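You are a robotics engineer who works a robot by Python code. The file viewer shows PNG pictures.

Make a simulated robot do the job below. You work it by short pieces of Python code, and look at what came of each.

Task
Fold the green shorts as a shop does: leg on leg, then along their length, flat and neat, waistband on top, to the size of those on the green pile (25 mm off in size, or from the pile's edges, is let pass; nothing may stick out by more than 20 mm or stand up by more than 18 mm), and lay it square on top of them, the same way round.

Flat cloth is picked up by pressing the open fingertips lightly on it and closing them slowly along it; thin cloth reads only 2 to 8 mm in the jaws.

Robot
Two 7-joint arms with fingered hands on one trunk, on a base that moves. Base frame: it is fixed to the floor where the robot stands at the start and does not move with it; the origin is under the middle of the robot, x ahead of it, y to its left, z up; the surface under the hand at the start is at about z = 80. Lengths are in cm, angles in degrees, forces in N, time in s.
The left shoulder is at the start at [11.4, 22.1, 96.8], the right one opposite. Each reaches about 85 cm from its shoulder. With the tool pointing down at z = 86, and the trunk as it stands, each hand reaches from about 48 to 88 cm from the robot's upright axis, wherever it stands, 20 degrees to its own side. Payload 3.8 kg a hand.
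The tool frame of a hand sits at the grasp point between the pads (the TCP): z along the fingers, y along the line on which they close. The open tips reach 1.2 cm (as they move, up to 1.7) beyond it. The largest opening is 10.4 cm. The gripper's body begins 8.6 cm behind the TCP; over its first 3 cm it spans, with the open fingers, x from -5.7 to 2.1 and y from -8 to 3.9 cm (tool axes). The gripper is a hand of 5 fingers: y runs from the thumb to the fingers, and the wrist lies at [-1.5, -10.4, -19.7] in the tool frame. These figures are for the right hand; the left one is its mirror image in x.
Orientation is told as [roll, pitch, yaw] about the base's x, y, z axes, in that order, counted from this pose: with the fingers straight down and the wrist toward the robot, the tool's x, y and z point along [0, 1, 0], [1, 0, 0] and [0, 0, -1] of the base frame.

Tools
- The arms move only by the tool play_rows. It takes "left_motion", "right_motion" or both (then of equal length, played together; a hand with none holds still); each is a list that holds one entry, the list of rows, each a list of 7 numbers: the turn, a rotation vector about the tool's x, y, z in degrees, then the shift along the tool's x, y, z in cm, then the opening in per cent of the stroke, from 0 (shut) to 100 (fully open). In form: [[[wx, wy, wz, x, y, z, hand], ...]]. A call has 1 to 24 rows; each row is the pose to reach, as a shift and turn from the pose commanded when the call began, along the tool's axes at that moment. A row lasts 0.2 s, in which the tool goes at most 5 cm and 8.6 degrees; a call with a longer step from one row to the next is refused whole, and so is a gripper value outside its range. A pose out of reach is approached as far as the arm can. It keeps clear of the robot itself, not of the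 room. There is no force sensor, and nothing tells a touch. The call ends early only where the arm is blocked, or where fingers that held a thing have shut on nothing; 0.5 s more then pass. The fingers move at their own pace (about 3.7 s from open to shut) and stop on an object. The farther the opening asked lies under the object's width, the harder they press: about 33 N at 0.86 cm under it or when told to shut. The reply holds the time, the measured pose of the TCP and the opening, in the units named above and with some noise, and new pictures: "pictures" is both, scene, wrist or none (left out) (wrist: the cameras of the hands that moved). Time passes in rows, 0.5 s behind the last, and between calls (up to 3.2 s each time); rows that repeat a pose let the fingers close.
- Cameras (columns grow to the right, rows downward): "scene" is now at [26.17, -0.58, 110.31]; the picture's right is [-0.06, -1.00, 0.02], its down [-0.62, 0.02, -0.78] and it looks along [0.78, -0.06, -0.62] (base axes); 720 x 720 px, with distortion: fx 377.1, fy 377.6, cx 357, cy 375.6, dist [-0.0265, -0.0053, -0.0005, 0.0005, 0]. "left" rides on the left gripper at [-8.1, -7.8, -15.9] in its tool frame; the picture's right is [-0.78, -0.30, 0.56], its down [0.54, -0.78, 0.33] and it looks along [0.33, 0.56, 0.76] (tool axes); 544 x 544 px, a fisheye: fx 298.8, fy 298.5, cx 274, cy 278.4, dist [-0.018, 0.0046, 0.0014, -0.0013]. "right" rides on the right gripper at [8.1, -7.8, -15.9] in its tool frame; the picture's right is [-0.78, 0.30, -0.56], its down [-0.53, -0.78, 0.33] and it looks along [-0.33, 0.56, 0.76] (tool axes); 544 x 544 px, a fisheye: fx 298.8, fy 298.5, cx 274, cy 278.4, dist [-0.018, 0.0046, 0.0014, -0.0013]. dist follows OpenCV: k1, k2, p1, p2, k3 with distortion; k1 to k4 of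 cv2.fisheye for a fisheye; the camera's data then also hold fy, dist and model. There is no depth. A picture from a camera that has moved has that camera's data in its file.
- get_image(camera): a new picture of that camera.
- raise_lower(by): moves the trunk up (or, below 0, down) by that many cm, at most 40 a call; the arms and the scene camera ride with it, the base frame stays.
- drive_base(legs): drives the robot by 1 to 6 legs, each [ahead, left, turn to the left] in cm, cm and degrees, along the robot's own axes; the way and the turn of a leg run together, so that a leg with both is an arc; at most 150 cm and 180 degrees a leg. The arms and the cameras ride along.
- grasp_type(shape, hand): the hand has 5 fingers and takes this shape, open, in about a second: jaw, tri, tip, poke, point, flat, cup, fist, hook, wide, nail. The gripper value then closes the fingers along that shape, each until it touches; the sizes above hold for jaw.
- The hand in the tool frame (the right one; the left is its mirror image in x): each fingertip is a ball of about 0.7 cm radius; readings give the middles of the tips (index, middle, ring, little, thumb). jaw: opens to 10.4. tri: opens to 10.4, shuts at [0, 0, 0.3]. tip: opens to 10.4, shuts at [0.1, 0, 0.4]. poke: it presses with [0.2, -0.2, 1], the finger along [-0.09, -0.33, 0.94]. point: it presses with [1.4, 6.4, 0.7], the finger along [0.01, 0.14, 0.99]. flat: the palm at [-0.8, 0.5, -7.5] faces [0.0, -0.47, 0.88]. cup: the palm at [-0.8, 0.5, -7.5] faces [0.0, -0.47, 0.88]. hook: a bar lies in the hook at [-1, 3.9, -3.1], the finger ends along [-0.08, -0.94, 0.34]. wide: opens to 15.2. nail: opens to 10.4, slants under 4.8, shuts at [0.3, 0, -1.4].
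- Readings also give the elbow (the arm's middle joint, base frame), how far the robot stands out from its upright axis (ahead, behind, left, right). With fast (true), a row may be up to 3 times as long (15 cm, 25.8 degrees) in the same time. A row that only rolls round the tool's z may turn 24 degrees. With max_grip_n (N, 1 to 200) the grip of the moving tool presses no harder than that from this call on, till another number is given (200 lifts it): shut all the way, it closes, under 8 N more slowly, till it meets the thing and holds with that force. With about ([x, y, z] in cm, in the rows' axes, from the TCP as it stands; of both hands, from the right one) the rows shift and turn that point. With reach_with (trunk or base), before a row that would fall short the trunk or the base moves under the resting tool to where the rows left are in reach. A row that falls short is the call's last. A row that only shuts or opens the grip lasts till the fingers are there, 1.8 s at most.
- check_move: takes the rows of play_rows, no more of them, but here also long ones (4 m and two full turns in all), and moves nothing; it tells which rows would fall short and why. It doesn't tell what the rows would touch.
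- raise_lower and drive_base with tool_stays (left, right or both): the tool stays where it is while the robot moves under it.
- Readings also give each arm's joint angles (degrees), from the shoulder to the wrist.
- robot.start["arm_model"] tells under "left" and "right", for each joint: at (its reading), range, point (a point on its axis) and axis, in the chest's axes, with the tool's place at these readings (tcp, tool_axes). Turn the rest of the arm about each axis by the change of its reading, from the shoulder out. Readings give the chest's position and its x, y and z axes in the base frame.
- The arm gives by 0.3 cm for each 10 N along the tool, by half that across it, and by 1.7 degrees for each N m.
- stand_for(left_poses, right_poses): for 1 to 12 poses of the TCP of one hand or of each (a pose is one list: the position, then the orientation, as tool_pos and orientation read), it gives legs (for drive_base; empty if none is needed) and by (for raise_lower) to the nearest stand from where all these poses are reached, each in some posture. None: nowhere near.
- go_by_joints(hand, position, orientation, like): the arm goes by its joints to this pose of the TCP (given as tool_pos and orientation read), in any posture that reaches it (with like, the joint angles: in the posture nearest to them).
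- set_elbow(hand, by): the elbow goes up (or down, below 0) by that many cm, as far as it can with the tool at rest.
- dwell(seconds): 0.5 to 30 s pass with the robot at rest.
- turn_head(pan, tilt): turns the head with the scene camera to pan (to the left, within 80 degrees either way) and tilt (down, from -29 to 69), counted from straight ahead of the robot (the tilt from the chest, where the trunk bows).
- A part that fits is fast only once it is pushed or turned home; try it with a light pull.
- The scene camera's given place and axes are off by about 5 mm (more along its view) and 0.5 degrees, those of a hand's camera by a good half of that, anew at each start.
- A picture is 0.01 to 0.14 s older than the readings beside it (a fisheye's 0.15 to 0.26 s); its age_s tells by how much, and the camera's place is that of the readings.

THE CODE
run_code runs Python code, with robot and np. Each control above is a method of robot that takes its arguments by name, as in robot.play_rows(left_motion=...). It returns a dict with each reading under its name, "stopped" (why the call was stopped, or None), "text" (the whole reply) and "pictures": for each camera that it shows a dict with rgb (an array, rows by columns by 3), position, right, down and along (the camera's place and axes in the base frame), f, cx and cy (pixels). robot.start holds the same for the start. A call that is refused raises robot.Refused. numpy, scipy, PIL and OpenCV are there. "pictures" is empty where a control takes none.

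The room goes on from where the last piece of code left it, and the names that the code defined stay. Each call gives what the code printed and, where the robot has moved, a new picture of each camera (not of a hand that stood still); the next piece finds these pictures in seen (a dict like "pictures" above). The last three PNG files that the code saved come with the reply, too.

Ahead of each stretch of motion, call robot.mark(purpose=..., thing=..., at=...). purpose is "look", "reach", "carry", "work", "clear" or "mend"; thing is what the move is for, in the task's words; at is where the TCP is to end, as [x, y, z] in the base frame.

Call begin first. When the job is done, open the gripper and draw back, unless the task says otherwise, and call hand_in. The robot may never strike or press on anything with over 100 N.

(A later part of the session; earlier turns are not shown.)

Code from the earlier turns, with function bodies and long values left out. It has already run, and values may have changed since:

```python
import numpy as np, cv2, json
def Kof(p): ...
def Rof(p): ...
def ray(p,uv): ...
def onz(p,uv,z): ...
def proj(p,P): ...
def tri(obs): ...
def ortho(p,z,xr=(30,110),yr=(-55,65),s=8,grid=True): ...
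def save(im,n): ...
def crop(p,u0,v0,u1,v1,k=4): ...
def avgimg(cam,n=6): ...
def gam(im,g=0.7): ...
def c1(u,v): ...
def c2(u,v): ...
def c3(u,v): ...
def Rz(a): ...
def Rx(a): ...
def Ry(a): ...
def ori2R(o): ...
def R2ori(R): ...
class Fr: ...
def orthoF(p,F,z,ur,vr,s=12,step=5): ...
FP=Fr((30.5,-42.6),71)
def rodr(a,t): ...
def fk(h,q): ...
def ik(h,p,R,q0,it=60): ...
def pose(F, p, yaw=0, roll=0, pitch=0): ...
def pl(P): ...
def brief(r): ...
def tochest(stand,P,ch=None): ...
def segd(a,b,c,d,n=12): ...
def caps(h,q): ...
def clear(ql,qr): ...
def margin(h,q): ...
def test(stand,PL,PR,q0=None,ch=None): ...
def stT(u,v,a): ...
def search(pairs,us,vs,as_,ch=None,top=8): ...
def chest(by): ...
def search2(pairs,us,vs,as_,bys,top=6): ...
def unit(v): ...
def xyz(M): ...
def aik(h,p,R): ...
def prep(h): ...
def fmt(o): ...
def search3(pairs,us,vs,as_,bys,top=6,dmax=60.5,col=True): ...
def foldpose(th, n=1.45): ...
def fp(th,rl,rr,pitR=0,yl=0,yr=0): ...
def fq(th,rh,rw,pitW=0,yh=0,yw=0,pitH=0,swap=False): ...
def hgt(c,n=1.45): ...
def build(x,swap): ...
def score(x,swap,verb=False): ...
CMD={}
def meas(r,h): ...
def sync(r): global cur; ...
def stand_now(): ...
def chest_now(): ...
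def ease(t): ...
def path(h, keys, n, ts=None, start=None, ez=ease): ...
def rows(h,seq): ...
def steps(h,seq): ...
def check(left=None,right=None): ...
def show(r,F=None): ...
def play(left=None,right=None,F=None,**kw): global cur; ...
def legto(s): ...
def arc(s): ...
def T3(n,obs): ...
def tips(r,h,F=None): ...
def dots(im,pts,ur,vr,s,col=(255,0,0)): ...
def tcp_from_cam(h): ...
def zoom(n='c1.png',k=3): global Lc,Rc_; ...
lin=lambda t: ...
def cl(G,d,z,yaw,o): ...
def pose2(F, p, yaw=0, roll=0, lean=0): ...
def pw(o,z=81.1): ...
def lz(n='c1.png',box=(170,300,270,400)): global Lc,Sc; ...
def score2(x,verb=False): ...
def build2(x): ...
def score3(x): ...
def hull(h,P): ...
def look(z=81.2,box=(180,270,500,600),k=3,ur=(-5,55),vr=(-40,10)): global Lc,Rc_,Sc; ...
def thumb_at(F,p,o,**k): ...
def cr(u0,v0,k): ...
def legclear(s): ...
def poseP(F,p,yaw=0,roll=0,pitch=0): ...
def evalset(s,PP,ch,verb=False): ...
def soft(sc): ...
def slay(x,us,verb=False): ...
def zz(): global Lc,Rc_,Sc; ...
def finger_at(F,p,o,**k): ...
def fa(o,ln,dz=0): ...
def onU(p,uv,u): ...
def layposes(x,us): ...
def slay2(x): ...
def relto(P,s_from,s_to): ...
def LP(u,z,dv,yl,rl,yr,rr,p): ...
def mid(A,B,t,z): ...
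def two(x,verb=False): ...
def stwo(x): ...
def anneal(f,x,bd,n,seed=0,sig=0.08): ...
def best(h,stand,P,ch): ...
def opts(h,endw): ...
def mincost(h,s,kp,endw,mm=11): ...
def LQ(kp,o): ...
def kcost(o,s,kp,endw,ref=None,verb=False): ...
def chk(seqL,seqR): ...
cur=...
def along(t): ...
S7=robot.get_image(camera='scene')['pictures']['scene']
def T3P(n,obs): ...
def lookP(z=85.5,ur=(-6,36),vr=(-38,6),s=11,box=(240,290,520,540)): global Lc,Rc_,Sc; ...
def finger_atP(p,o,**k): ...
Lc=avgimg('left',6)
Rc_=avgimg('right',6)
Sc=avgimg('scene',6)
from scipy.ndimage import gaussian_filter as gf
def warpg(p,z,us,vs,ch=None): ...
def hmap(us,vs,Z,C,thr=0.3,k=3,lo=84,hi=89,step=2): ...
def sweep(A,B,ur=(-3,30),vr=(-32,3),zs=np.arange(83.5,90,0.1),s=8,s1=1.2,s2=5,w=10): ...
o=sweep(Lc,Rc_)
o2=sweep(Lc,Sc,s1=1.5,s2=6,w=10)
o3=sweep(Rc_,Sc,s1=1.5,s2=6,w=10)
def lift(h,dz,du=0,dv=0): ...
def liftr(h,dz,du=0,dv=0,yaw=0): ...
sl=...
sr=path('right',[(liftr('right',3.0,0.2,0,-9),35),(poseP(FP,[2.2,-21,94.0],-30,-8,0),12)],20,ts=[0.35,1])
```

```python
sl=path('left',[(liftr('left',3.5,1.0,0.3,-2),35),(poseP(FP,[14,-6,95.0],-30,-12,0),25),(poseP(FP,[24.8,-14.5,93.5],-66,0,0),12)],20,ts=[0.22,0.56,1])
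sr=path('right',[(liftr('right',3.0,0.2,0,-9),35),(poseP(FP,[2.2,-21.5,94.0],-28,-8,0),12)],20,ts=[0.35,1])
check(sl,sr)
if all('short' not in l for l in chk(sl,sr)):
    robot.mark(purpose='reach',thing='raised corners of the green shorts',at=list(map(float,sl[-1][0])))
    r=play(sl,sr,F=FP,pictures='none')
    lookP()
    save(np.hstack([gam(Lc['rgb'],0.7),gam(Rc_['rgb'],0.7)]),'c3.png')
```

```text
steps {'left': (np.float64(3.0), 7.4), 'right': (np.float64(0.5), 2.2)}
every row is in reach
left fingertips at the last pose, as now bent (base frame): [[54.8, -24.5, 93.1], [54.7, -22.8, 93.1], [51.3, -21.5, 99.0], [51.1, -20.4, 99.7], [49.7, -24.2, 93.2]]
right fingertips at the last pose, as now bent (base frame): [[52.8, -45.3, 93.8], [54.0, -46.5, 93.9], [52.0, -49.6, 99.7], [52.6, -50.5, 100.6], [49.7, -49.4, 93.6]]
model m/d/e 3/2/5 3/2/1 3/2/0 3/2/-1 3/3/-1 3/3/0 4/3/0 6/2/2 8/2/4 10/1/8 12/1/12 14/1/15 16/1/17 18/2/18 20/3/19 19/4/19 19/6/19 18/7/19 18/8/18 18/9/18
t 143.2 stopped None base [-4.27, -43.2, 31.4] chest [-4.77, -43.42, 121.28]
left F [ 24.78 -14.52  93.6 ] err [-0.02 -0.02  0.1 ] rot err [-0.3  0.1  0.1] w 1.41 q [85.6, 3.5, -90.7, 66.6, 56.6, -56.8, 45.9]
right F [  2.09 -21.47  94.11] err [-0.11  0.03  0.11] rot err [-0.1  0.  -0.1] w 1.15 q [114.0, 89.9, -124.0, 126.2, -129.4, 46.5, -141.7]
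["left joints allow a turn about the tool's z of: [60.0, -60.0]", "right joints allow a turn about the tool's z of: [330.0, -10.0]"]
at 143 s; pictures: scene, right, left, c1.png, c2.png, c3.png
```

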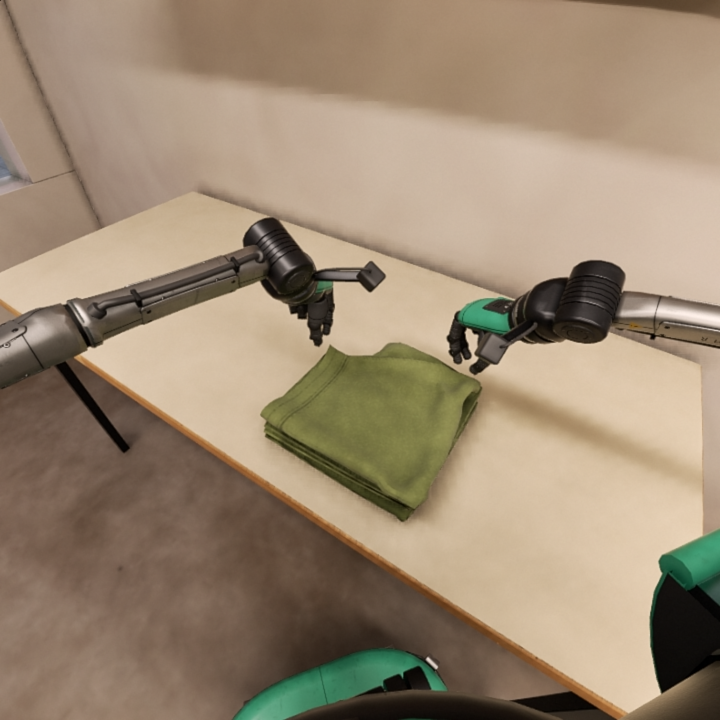

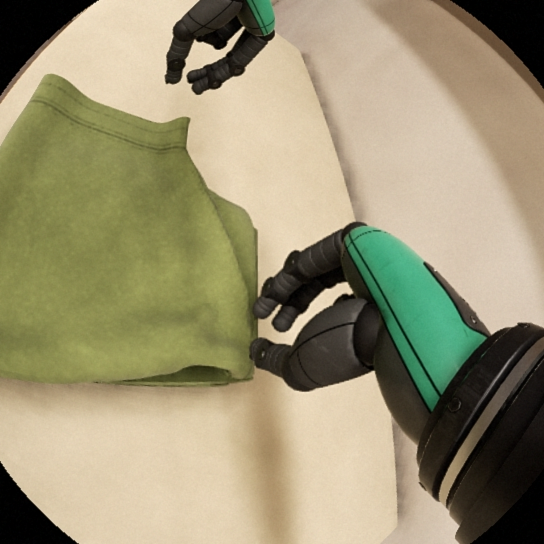

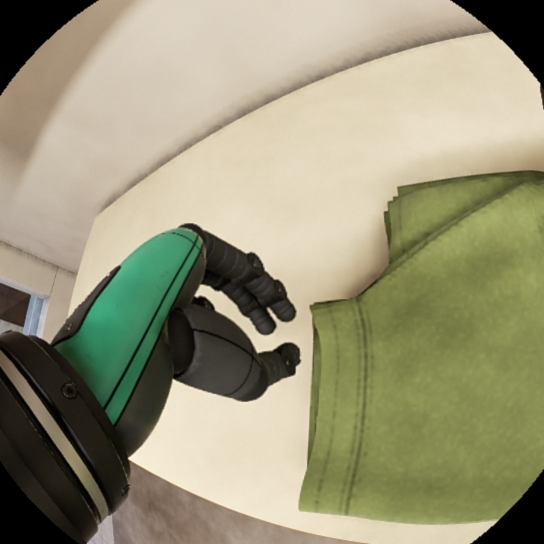

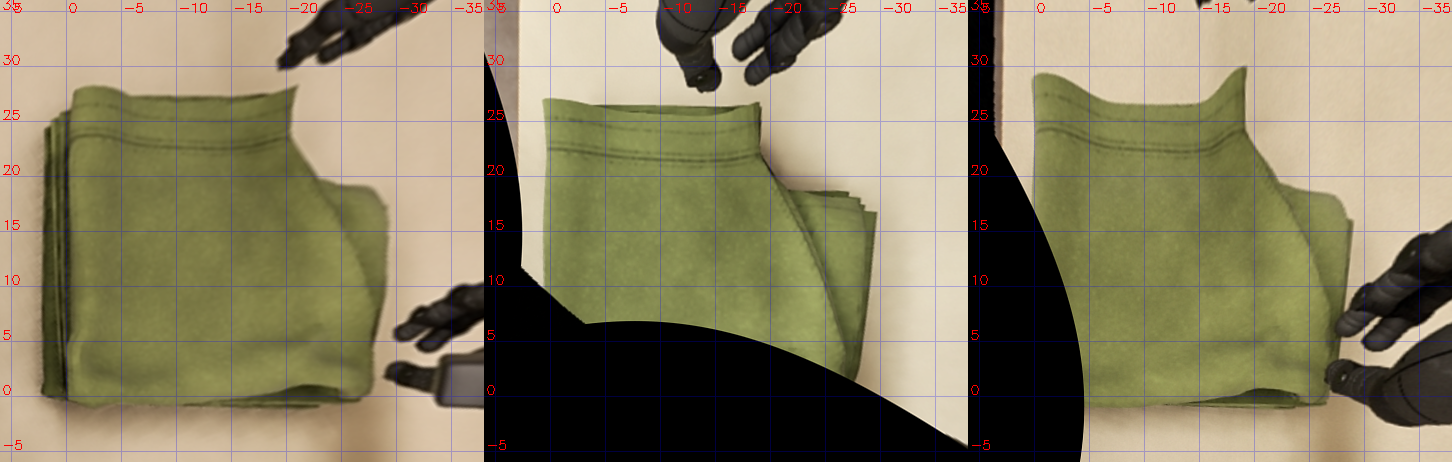

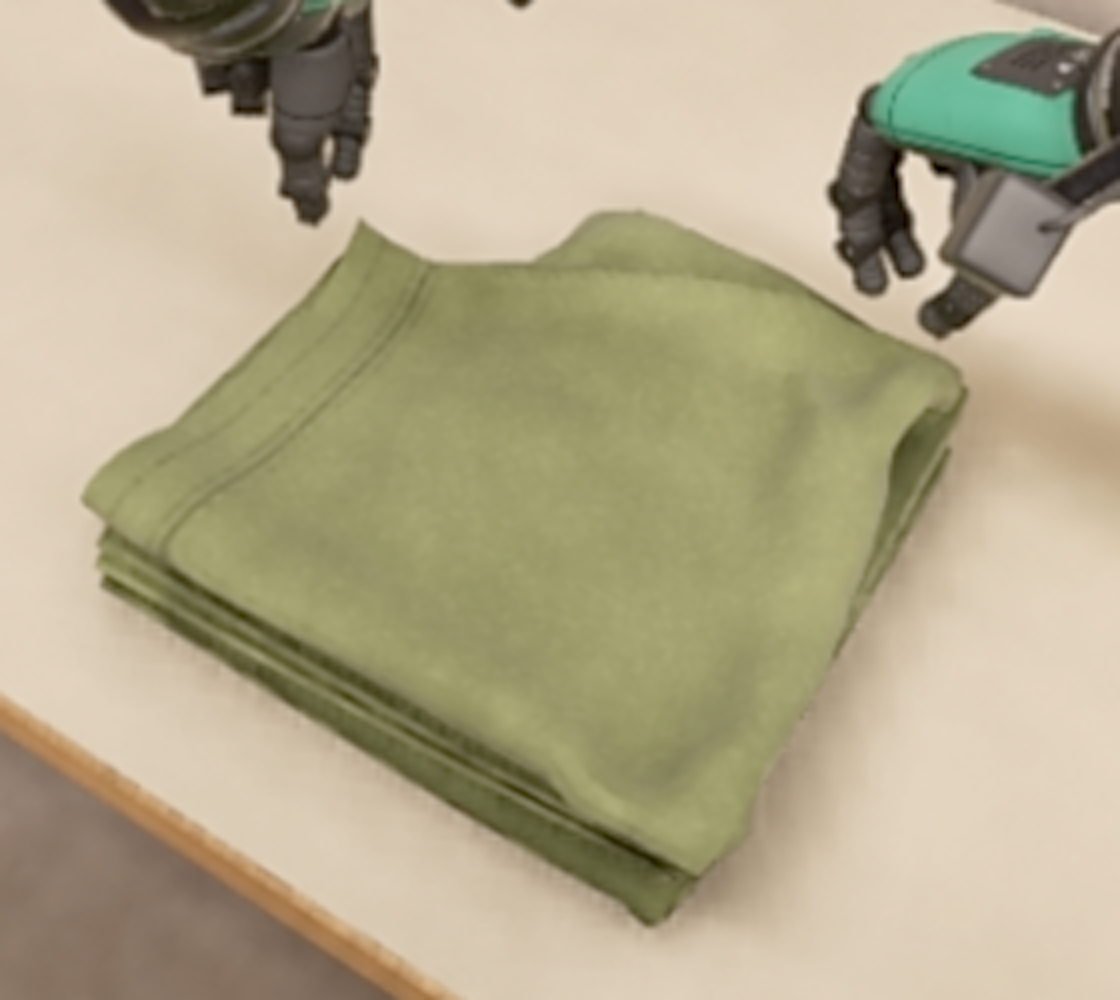

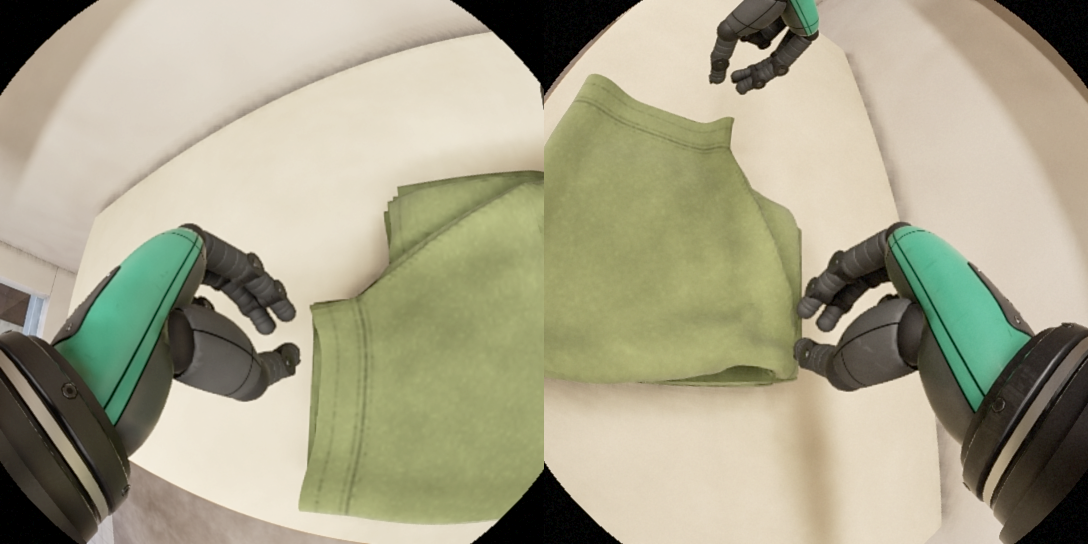

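```python
Lc=avgimg('left',6);Rc_=avgimg('right',6);Sc=avgimg('scene',6)
save(gam(crop(Lc,284,150,544,370,5),0.65),'c1.png')
save(gam(crop(Rc_,80,270,280,410,6),0.65),'c2.png')
save(gam(crop(Rc_,20,60,280,260,5),0.65),'c3.png')
```

```text
at 143 s; pictures: c1.png, c2.png, c3.png
```

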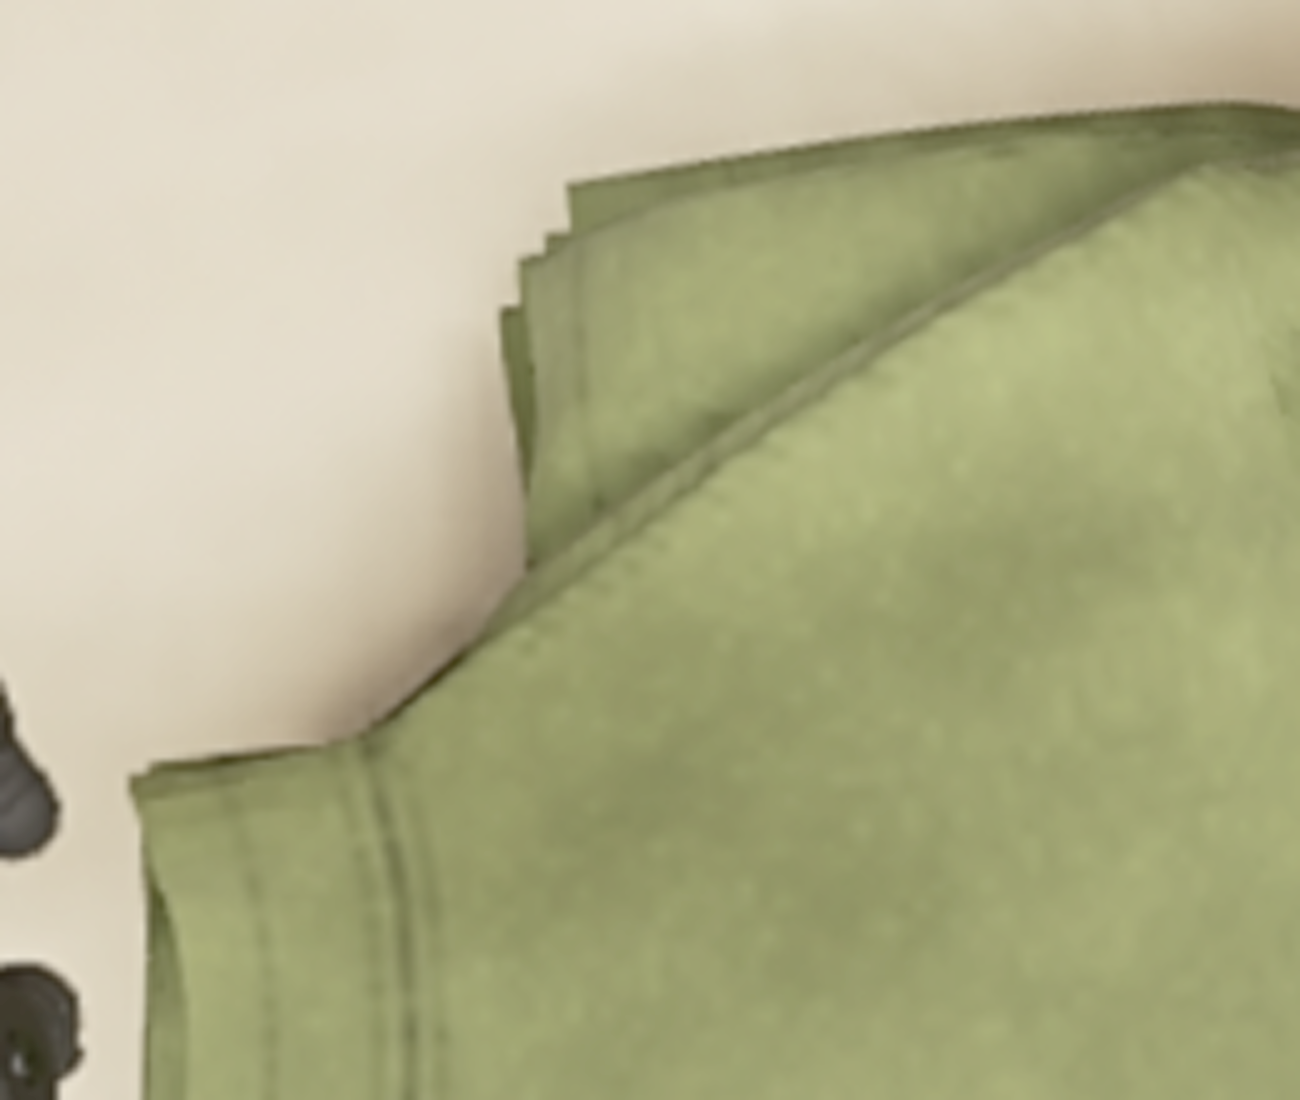

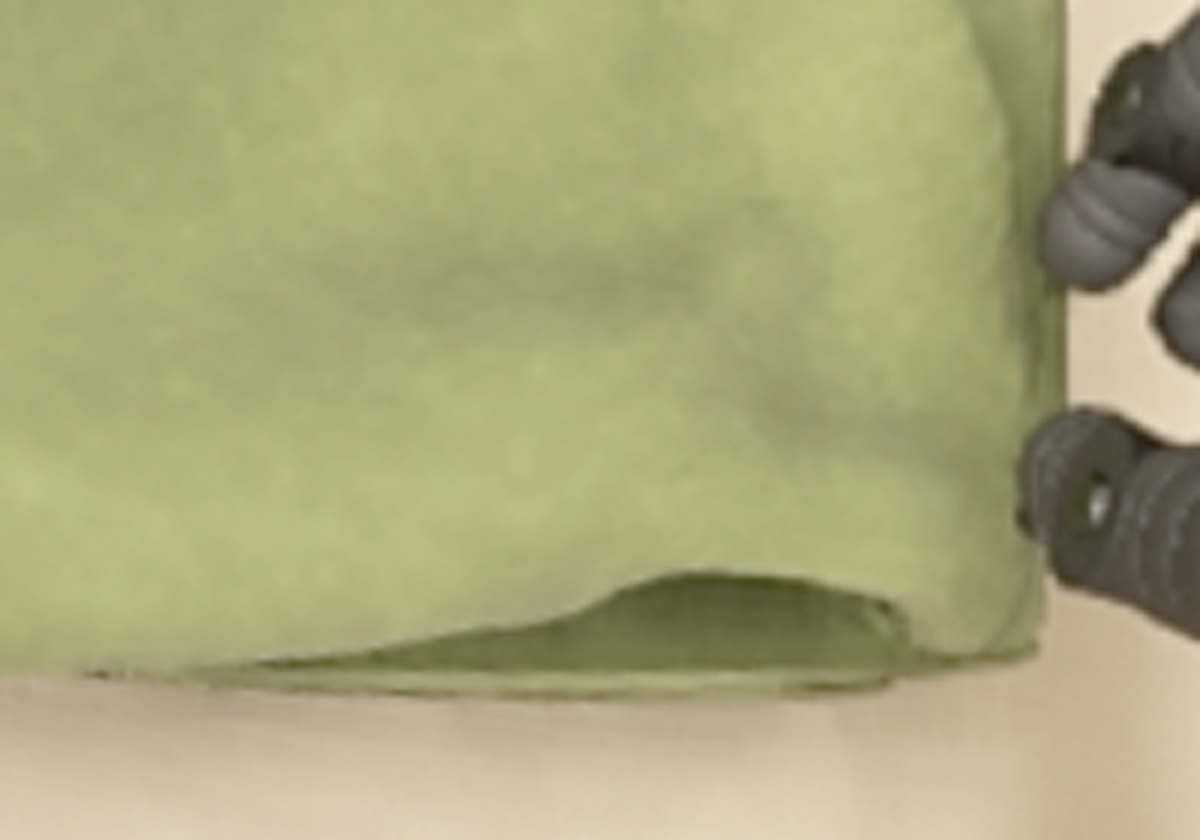

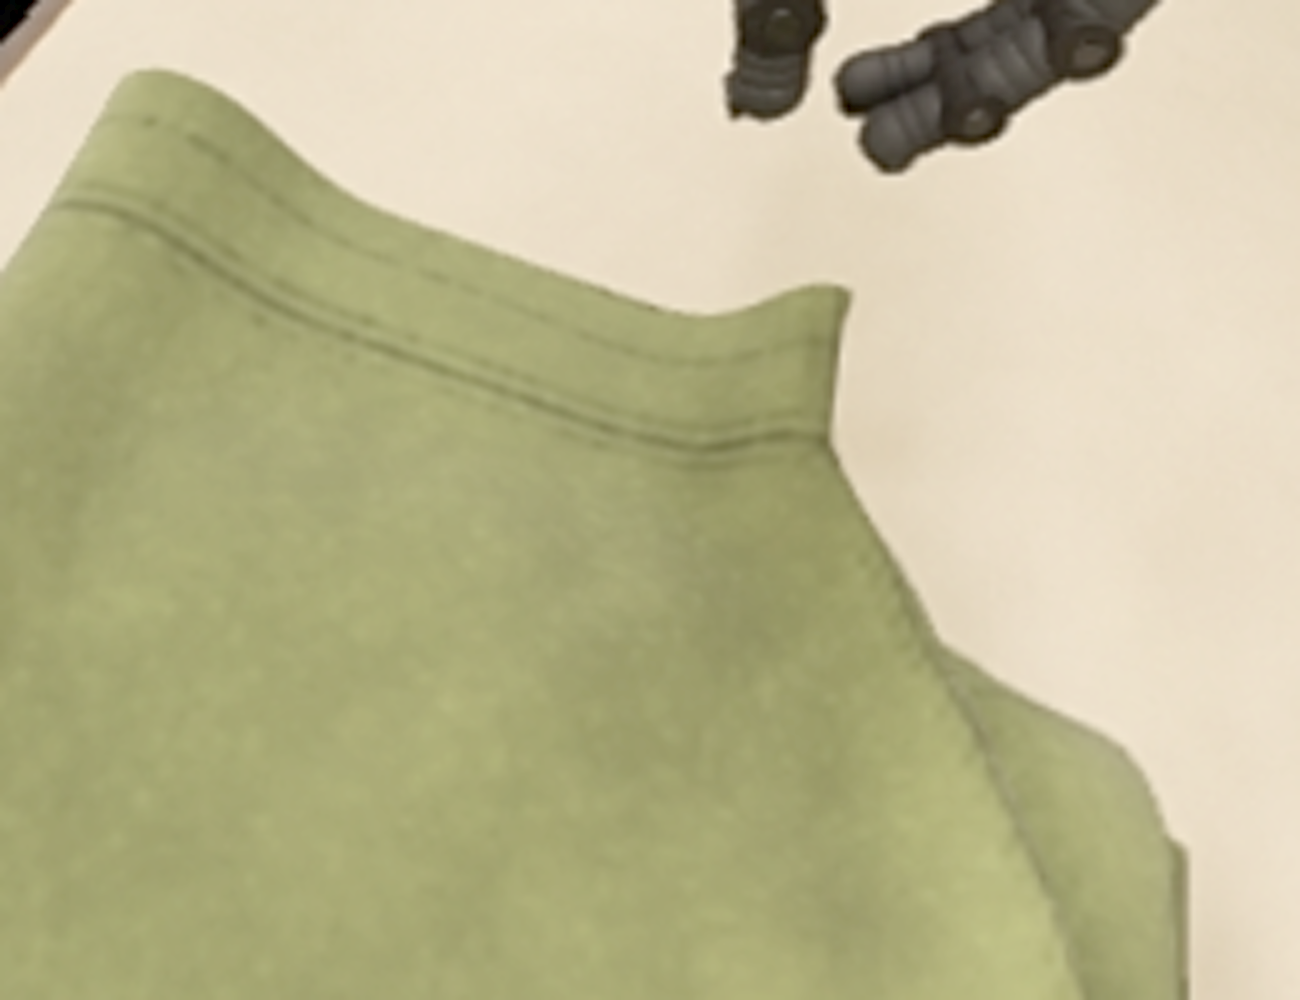

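```python
print(S7['position'],Sc['position'],S7['along'],Sc['along'])
save(np.vstack([gam(crop(S7,310,325,490,405,7),0.65),gam(crop(Sc,310,325,490,405,7),0.65)]),'c1.png')
save(np.hstack([orthoF(q,FP,84.6,(-4,31),(-34,4),s=18) for q in (S7,Sc)]),'c2.png')
save(np.hstack([orthoF(q,FP,84.6,(-4,31),(-34,4),s=18) for q in (Lc,Rc_)]),'c3.png')
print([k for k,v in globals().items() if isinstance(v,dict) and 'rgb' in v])
```

```text
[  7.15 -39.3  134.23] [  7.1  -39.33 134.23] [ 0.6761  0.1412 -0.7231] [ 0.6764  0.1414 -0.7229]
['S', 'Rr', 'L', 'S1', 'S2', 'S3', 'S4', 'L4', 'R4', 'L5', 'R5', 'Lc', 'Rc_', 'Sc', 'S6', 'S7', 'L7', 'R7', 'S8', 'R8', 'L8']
at 143 s; pictures: c1.png, c2.png, c3.png
```

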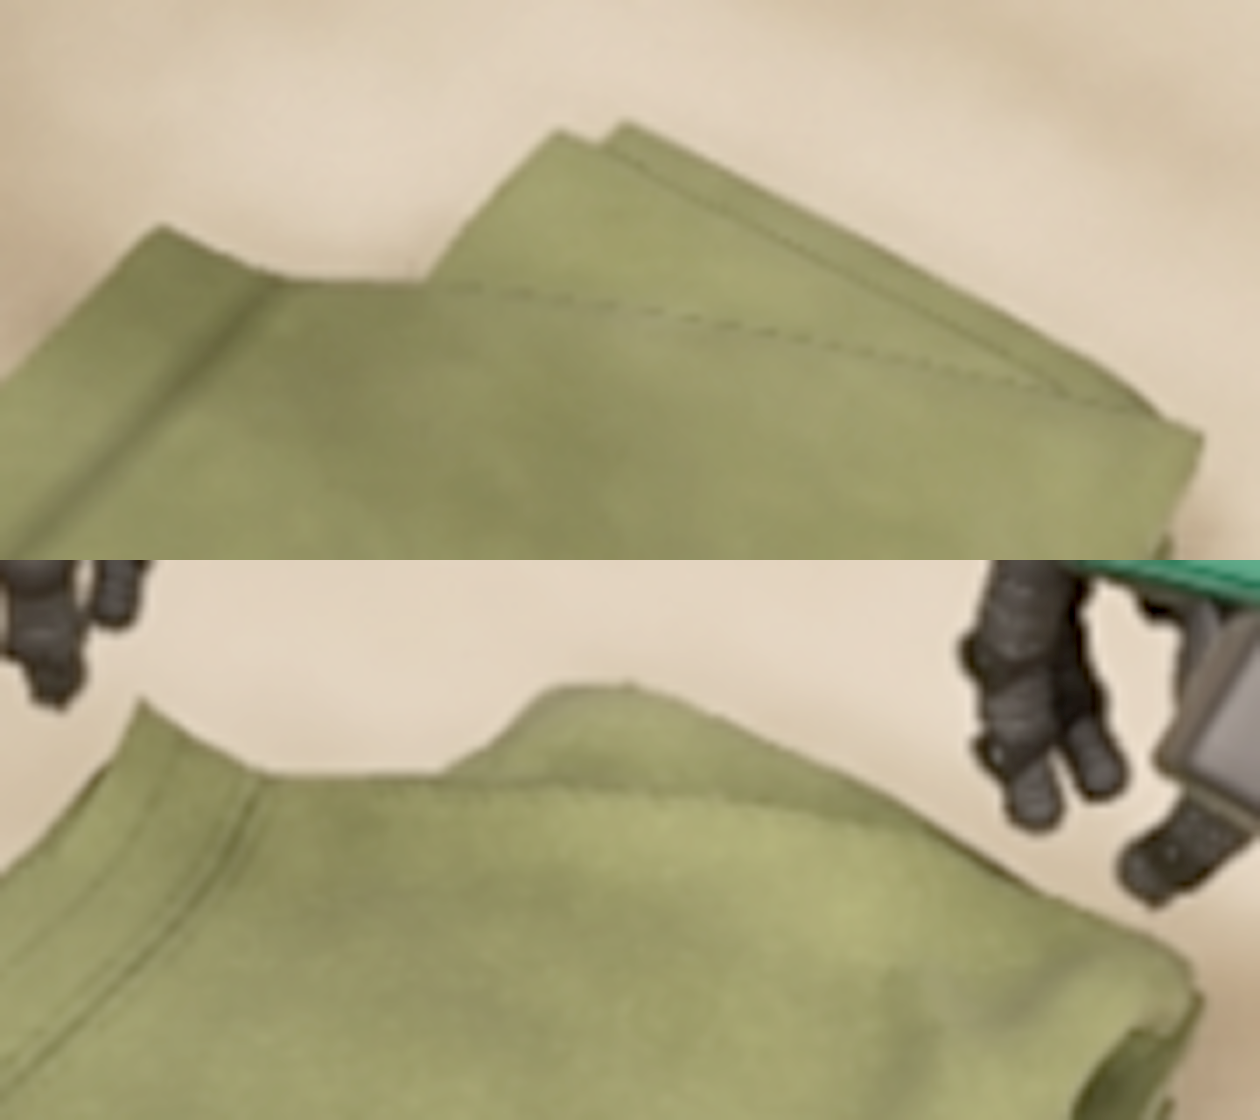

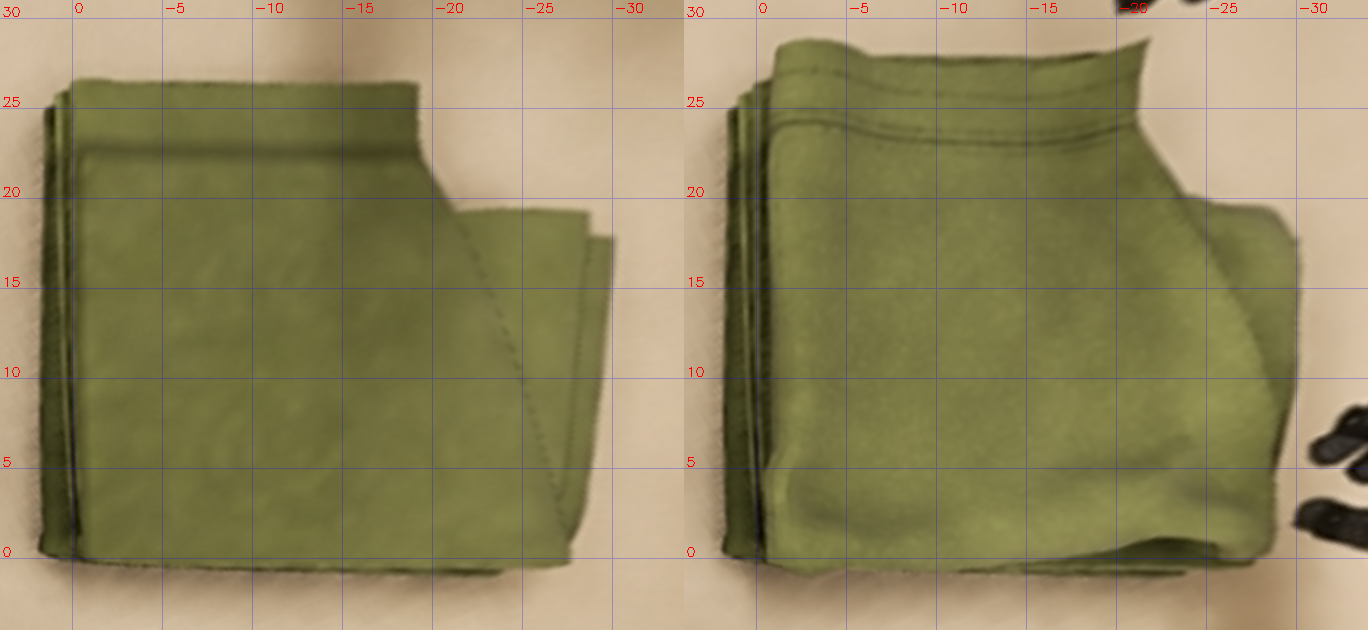

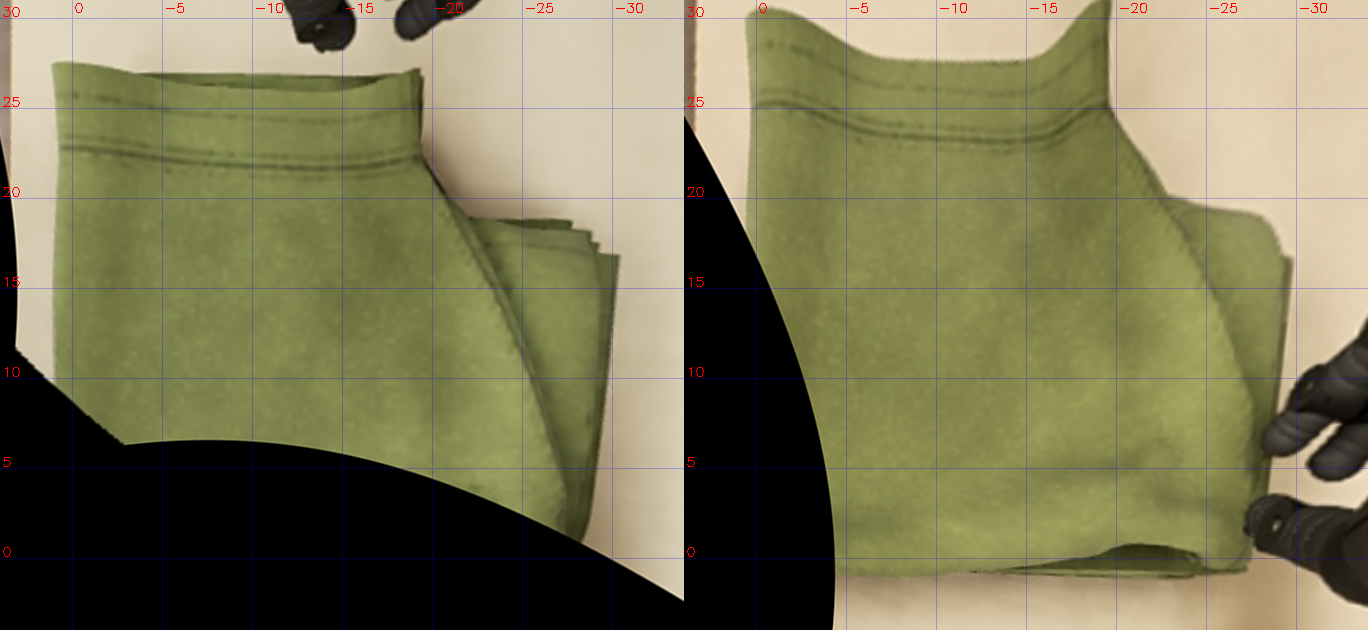

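```python
a=cr(284,150,5);b=cr(20,60,5);c=cr(310,325,7);d=cr(80,270,6);e=cr(240,290,4)
T3P('waist far tip',[(Lc,a(132,777)),(Rc_,b(850,293)),(Sc,c(142,137))])
T3P('waist far seam',[(Lc,a(365,737)),(Rc_,b(830,440)),(Sc,c(265,213))])
T3P('pile leg corner',[(Lc,a(570,185)),(Rc_,b(1186,848)),(Sc,c(632,123))])
T3P('arch top',[(Rc_,d(700,572)),(Sc,e(893,455))])
T3P('arch end',[(Rc_,d(880,598)),(Sc,e(932,408))])
T3P('pile fold corner',[(Rc_,d(1037,655)),(Sc,e(968,388))])
T3P('near waist corner',[(Lc,(299.5,510)),(Sc,e(83,497))])
save(gam(crop(Lc,284,420,404,540,8),0.65),'c1.png')
save(gam(crop(Sc,250,380,320,450,12),0.65),'c2.png')
o=sweep(Lc,Rc_);save(hmap(*o),'c3.png')
```

```text
waist far tip [ 25.34 -17.72  88.96] [0.4, 0.1, 0.46]
waist far seam [ 21.64 -18.04  88.04] [0.44, 0.12, 0.53]
pile leg corner [ 17.03 -30.05  84.62] [0.35, 0.32, 0.5]
arch top [  0.7  -19.65  87.25] [0.09, 0.09]
arch end [  0.14 -21.37  88.9 ] [0.03, 0.03]
pile fold corner [ -0.64 -25.34  86.9 ] [0.12, 0.12]
near waist corner [ 2.634e+01 -2.000e-02  8.718e+01] [0.28, 0.28]
at 143 s; pictures: c1.png, c2.png, c3.png
```

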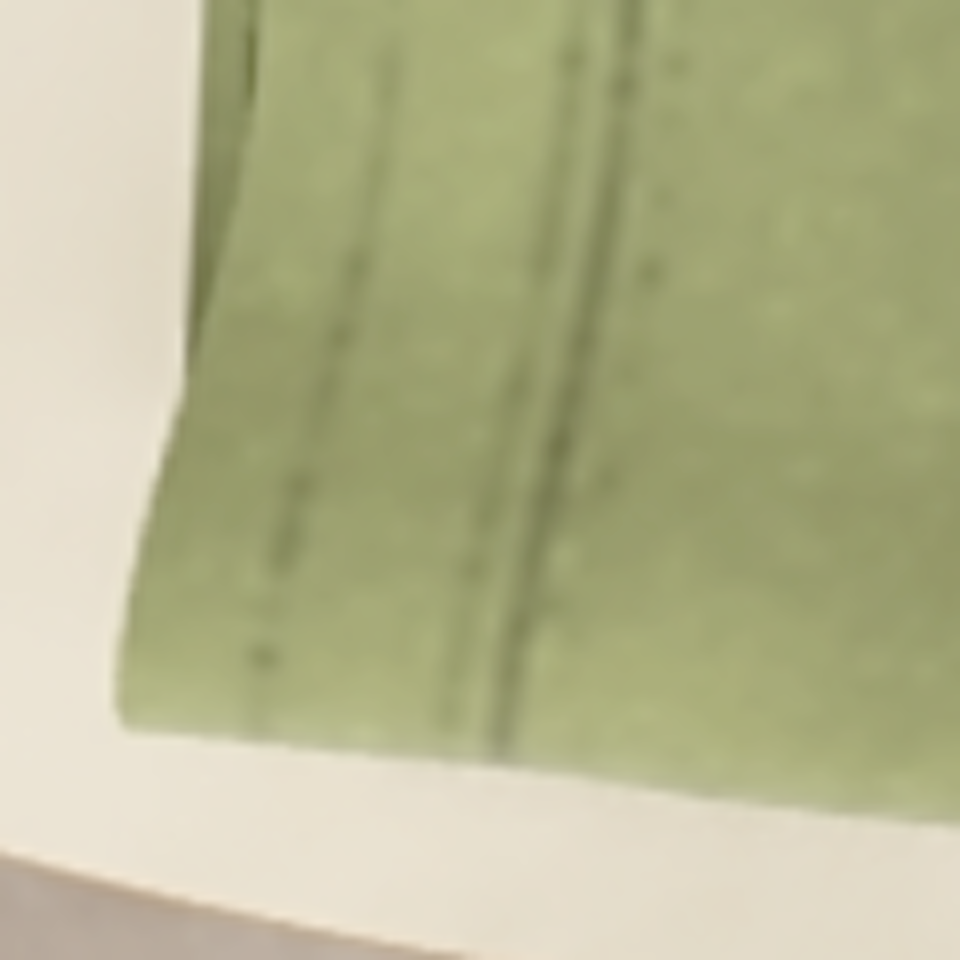

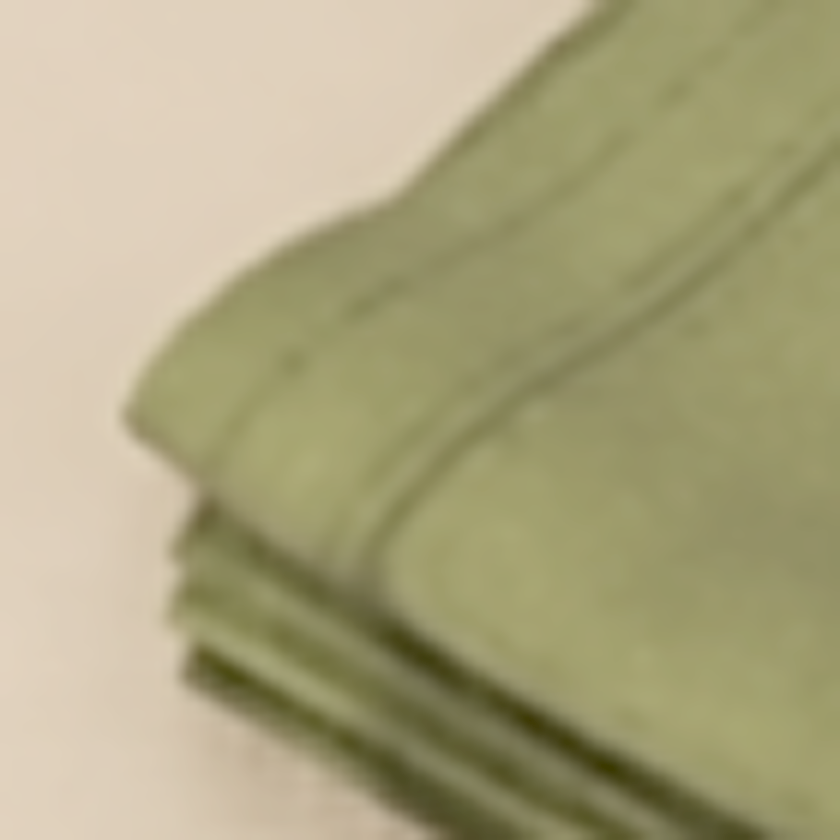

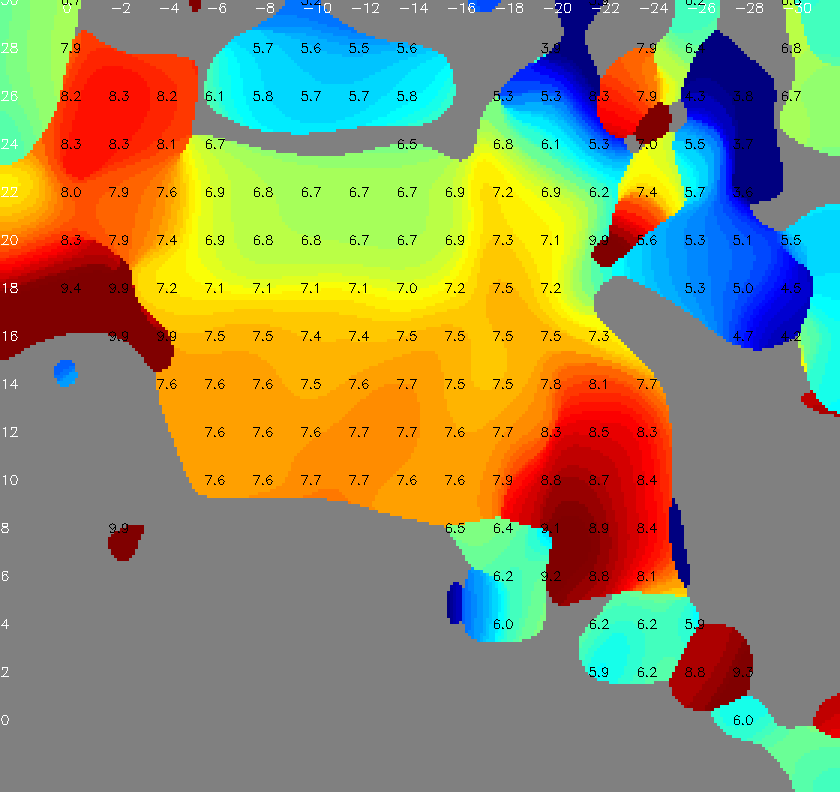

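```python
print(tips(cur,'left',FP));print(tips(cur,'right',FP))
sl=path('left',[(poseP(FP,[24.0,-15.7,90.3],-78,0,0),12),(poseP(FP,[24.2,-16.9,86.2],-80,0,0),12)],10,ts=[0.45,1])
sr=path('right',[(poseP(FP,[1.9,-21.0,90.5],-28,-2,0),12),(poseP(FP,[1.4,-21.0,87.4],-28,0,0),12)],10,ts=[0.45,1])
check(sl,sr)
```

```text
[[ 24.51 -16.17  93.16]
 [ 26.12 -15.29  93.3 ]
 [ 26.78 -12.82  99.13]
 [ 27.84 -12.3   99.85]
 [ 24.22 -13.27  93.4 ]]
[[  3.81 -21.35  93.69]
 [  2.85 -22.96  93.95]
 [  0.27 -22.56  99.95]
 [ -0.29 -23.49 100.66]
 [  0.83 -20.89  93.77]]
steps {'left': (np.float64(1.0), 3.3), 'right': (np.float64(0.9), 1.6)}
every row is in reach
left fingertips at the last pose, as now bent (base frame): [[55.6, -26.4, 85.8], [55.8, -24.6, 85.8], [54.0, -22.7, 91.7], [54.1, -21.5, 92.4], [53.0, -25.1, 86.0]]
right fingertips at the last pose, as now bent (base frame): [[51.2, -46.6, 87.0], [52.3, -47.9, 87.0], [52.0, -50.5, 93.0], [52.7, -51.4, 93.6], [49.7, -49.1, 87.1]]
model m/d/e 18/9/18 19/9/18 20/9/18 21/9/18 22/9/17 21/9/17 20/10/17 19/10/17 18/10/16 17/10/16
at 143 s; pictures: scene
```

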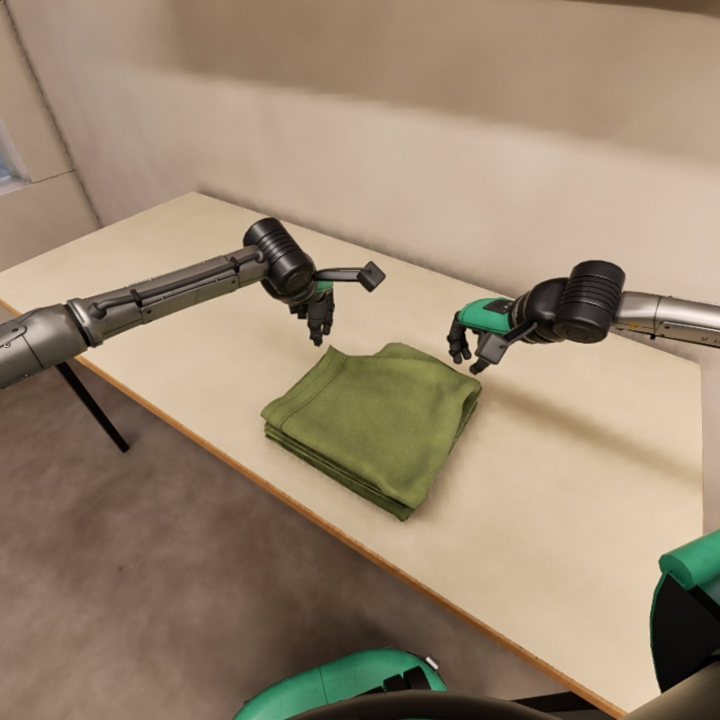

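```python
sl=path('left',[(poseP(FP,[23.7,-15.5,90.3],-78,0,0),12),(poseP(FP,[23.9,-16.7,86.2],-80,0,0),12)],10,ts=[0.45,1])
robot.mark(purpose='work',thing='press the raised corners of the green shorts flat',at=list(map(float,sl[-1][0])))
r=play(sl,sr,F=FP,pictures='none')
print(tips(cur,'left',FP));print(tips(cur,'right',FP))
lookP()
save(np.hstack([gam(Lc['rgb'],0.7),gam(Rc_['rgb'],0.7)]),'c3.png')
```

```text
t 146.2 stopped None base [-4.27, -43.2, 31.4] chest [-4.86, -43.43, 121.25]
left F [ 23.82 -16.71  86.53] err [-0.08 -0.01  0.33] rot err [-0.   0.1  0.1] w 1.33 q [78.5, -3.9, -91.6, 49.5, 65.6, -43.9, 20.7]
right F [  1.37 -20.98  87.46] err [-0.03  0.02  0.06] rot err [ 0.1  0.  -0.1] w 1.26 q [106.7, 86.1, -127.1, 118.2, -125.0, 35.3, -142.1]
["left joints allow a turn about the tool's z of: [30.0, -50.0]", "right joints allow a turn about the tool's z of: [340.0, -10.0]"]
[[ 23.2  -18.18  86.13]
 [ 24.93 -17.77  86.23]
 [ 26.16 -15.56  92.07]
 [ 27.32 -15.31  92.79]
 [ 23.53 -15.24  86.18]]
[[  2.89 -20.87  87.08]
 [  2.13 -22.43  87.09]
 [ -0.44 -22.89  93.09]
 [ -1.   -23.92  93.65]
 [  0.11 -20.35  87.2 ]]
at 146 s; pictures: scene, right, left, c1.png, c2.png, c3.png
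```

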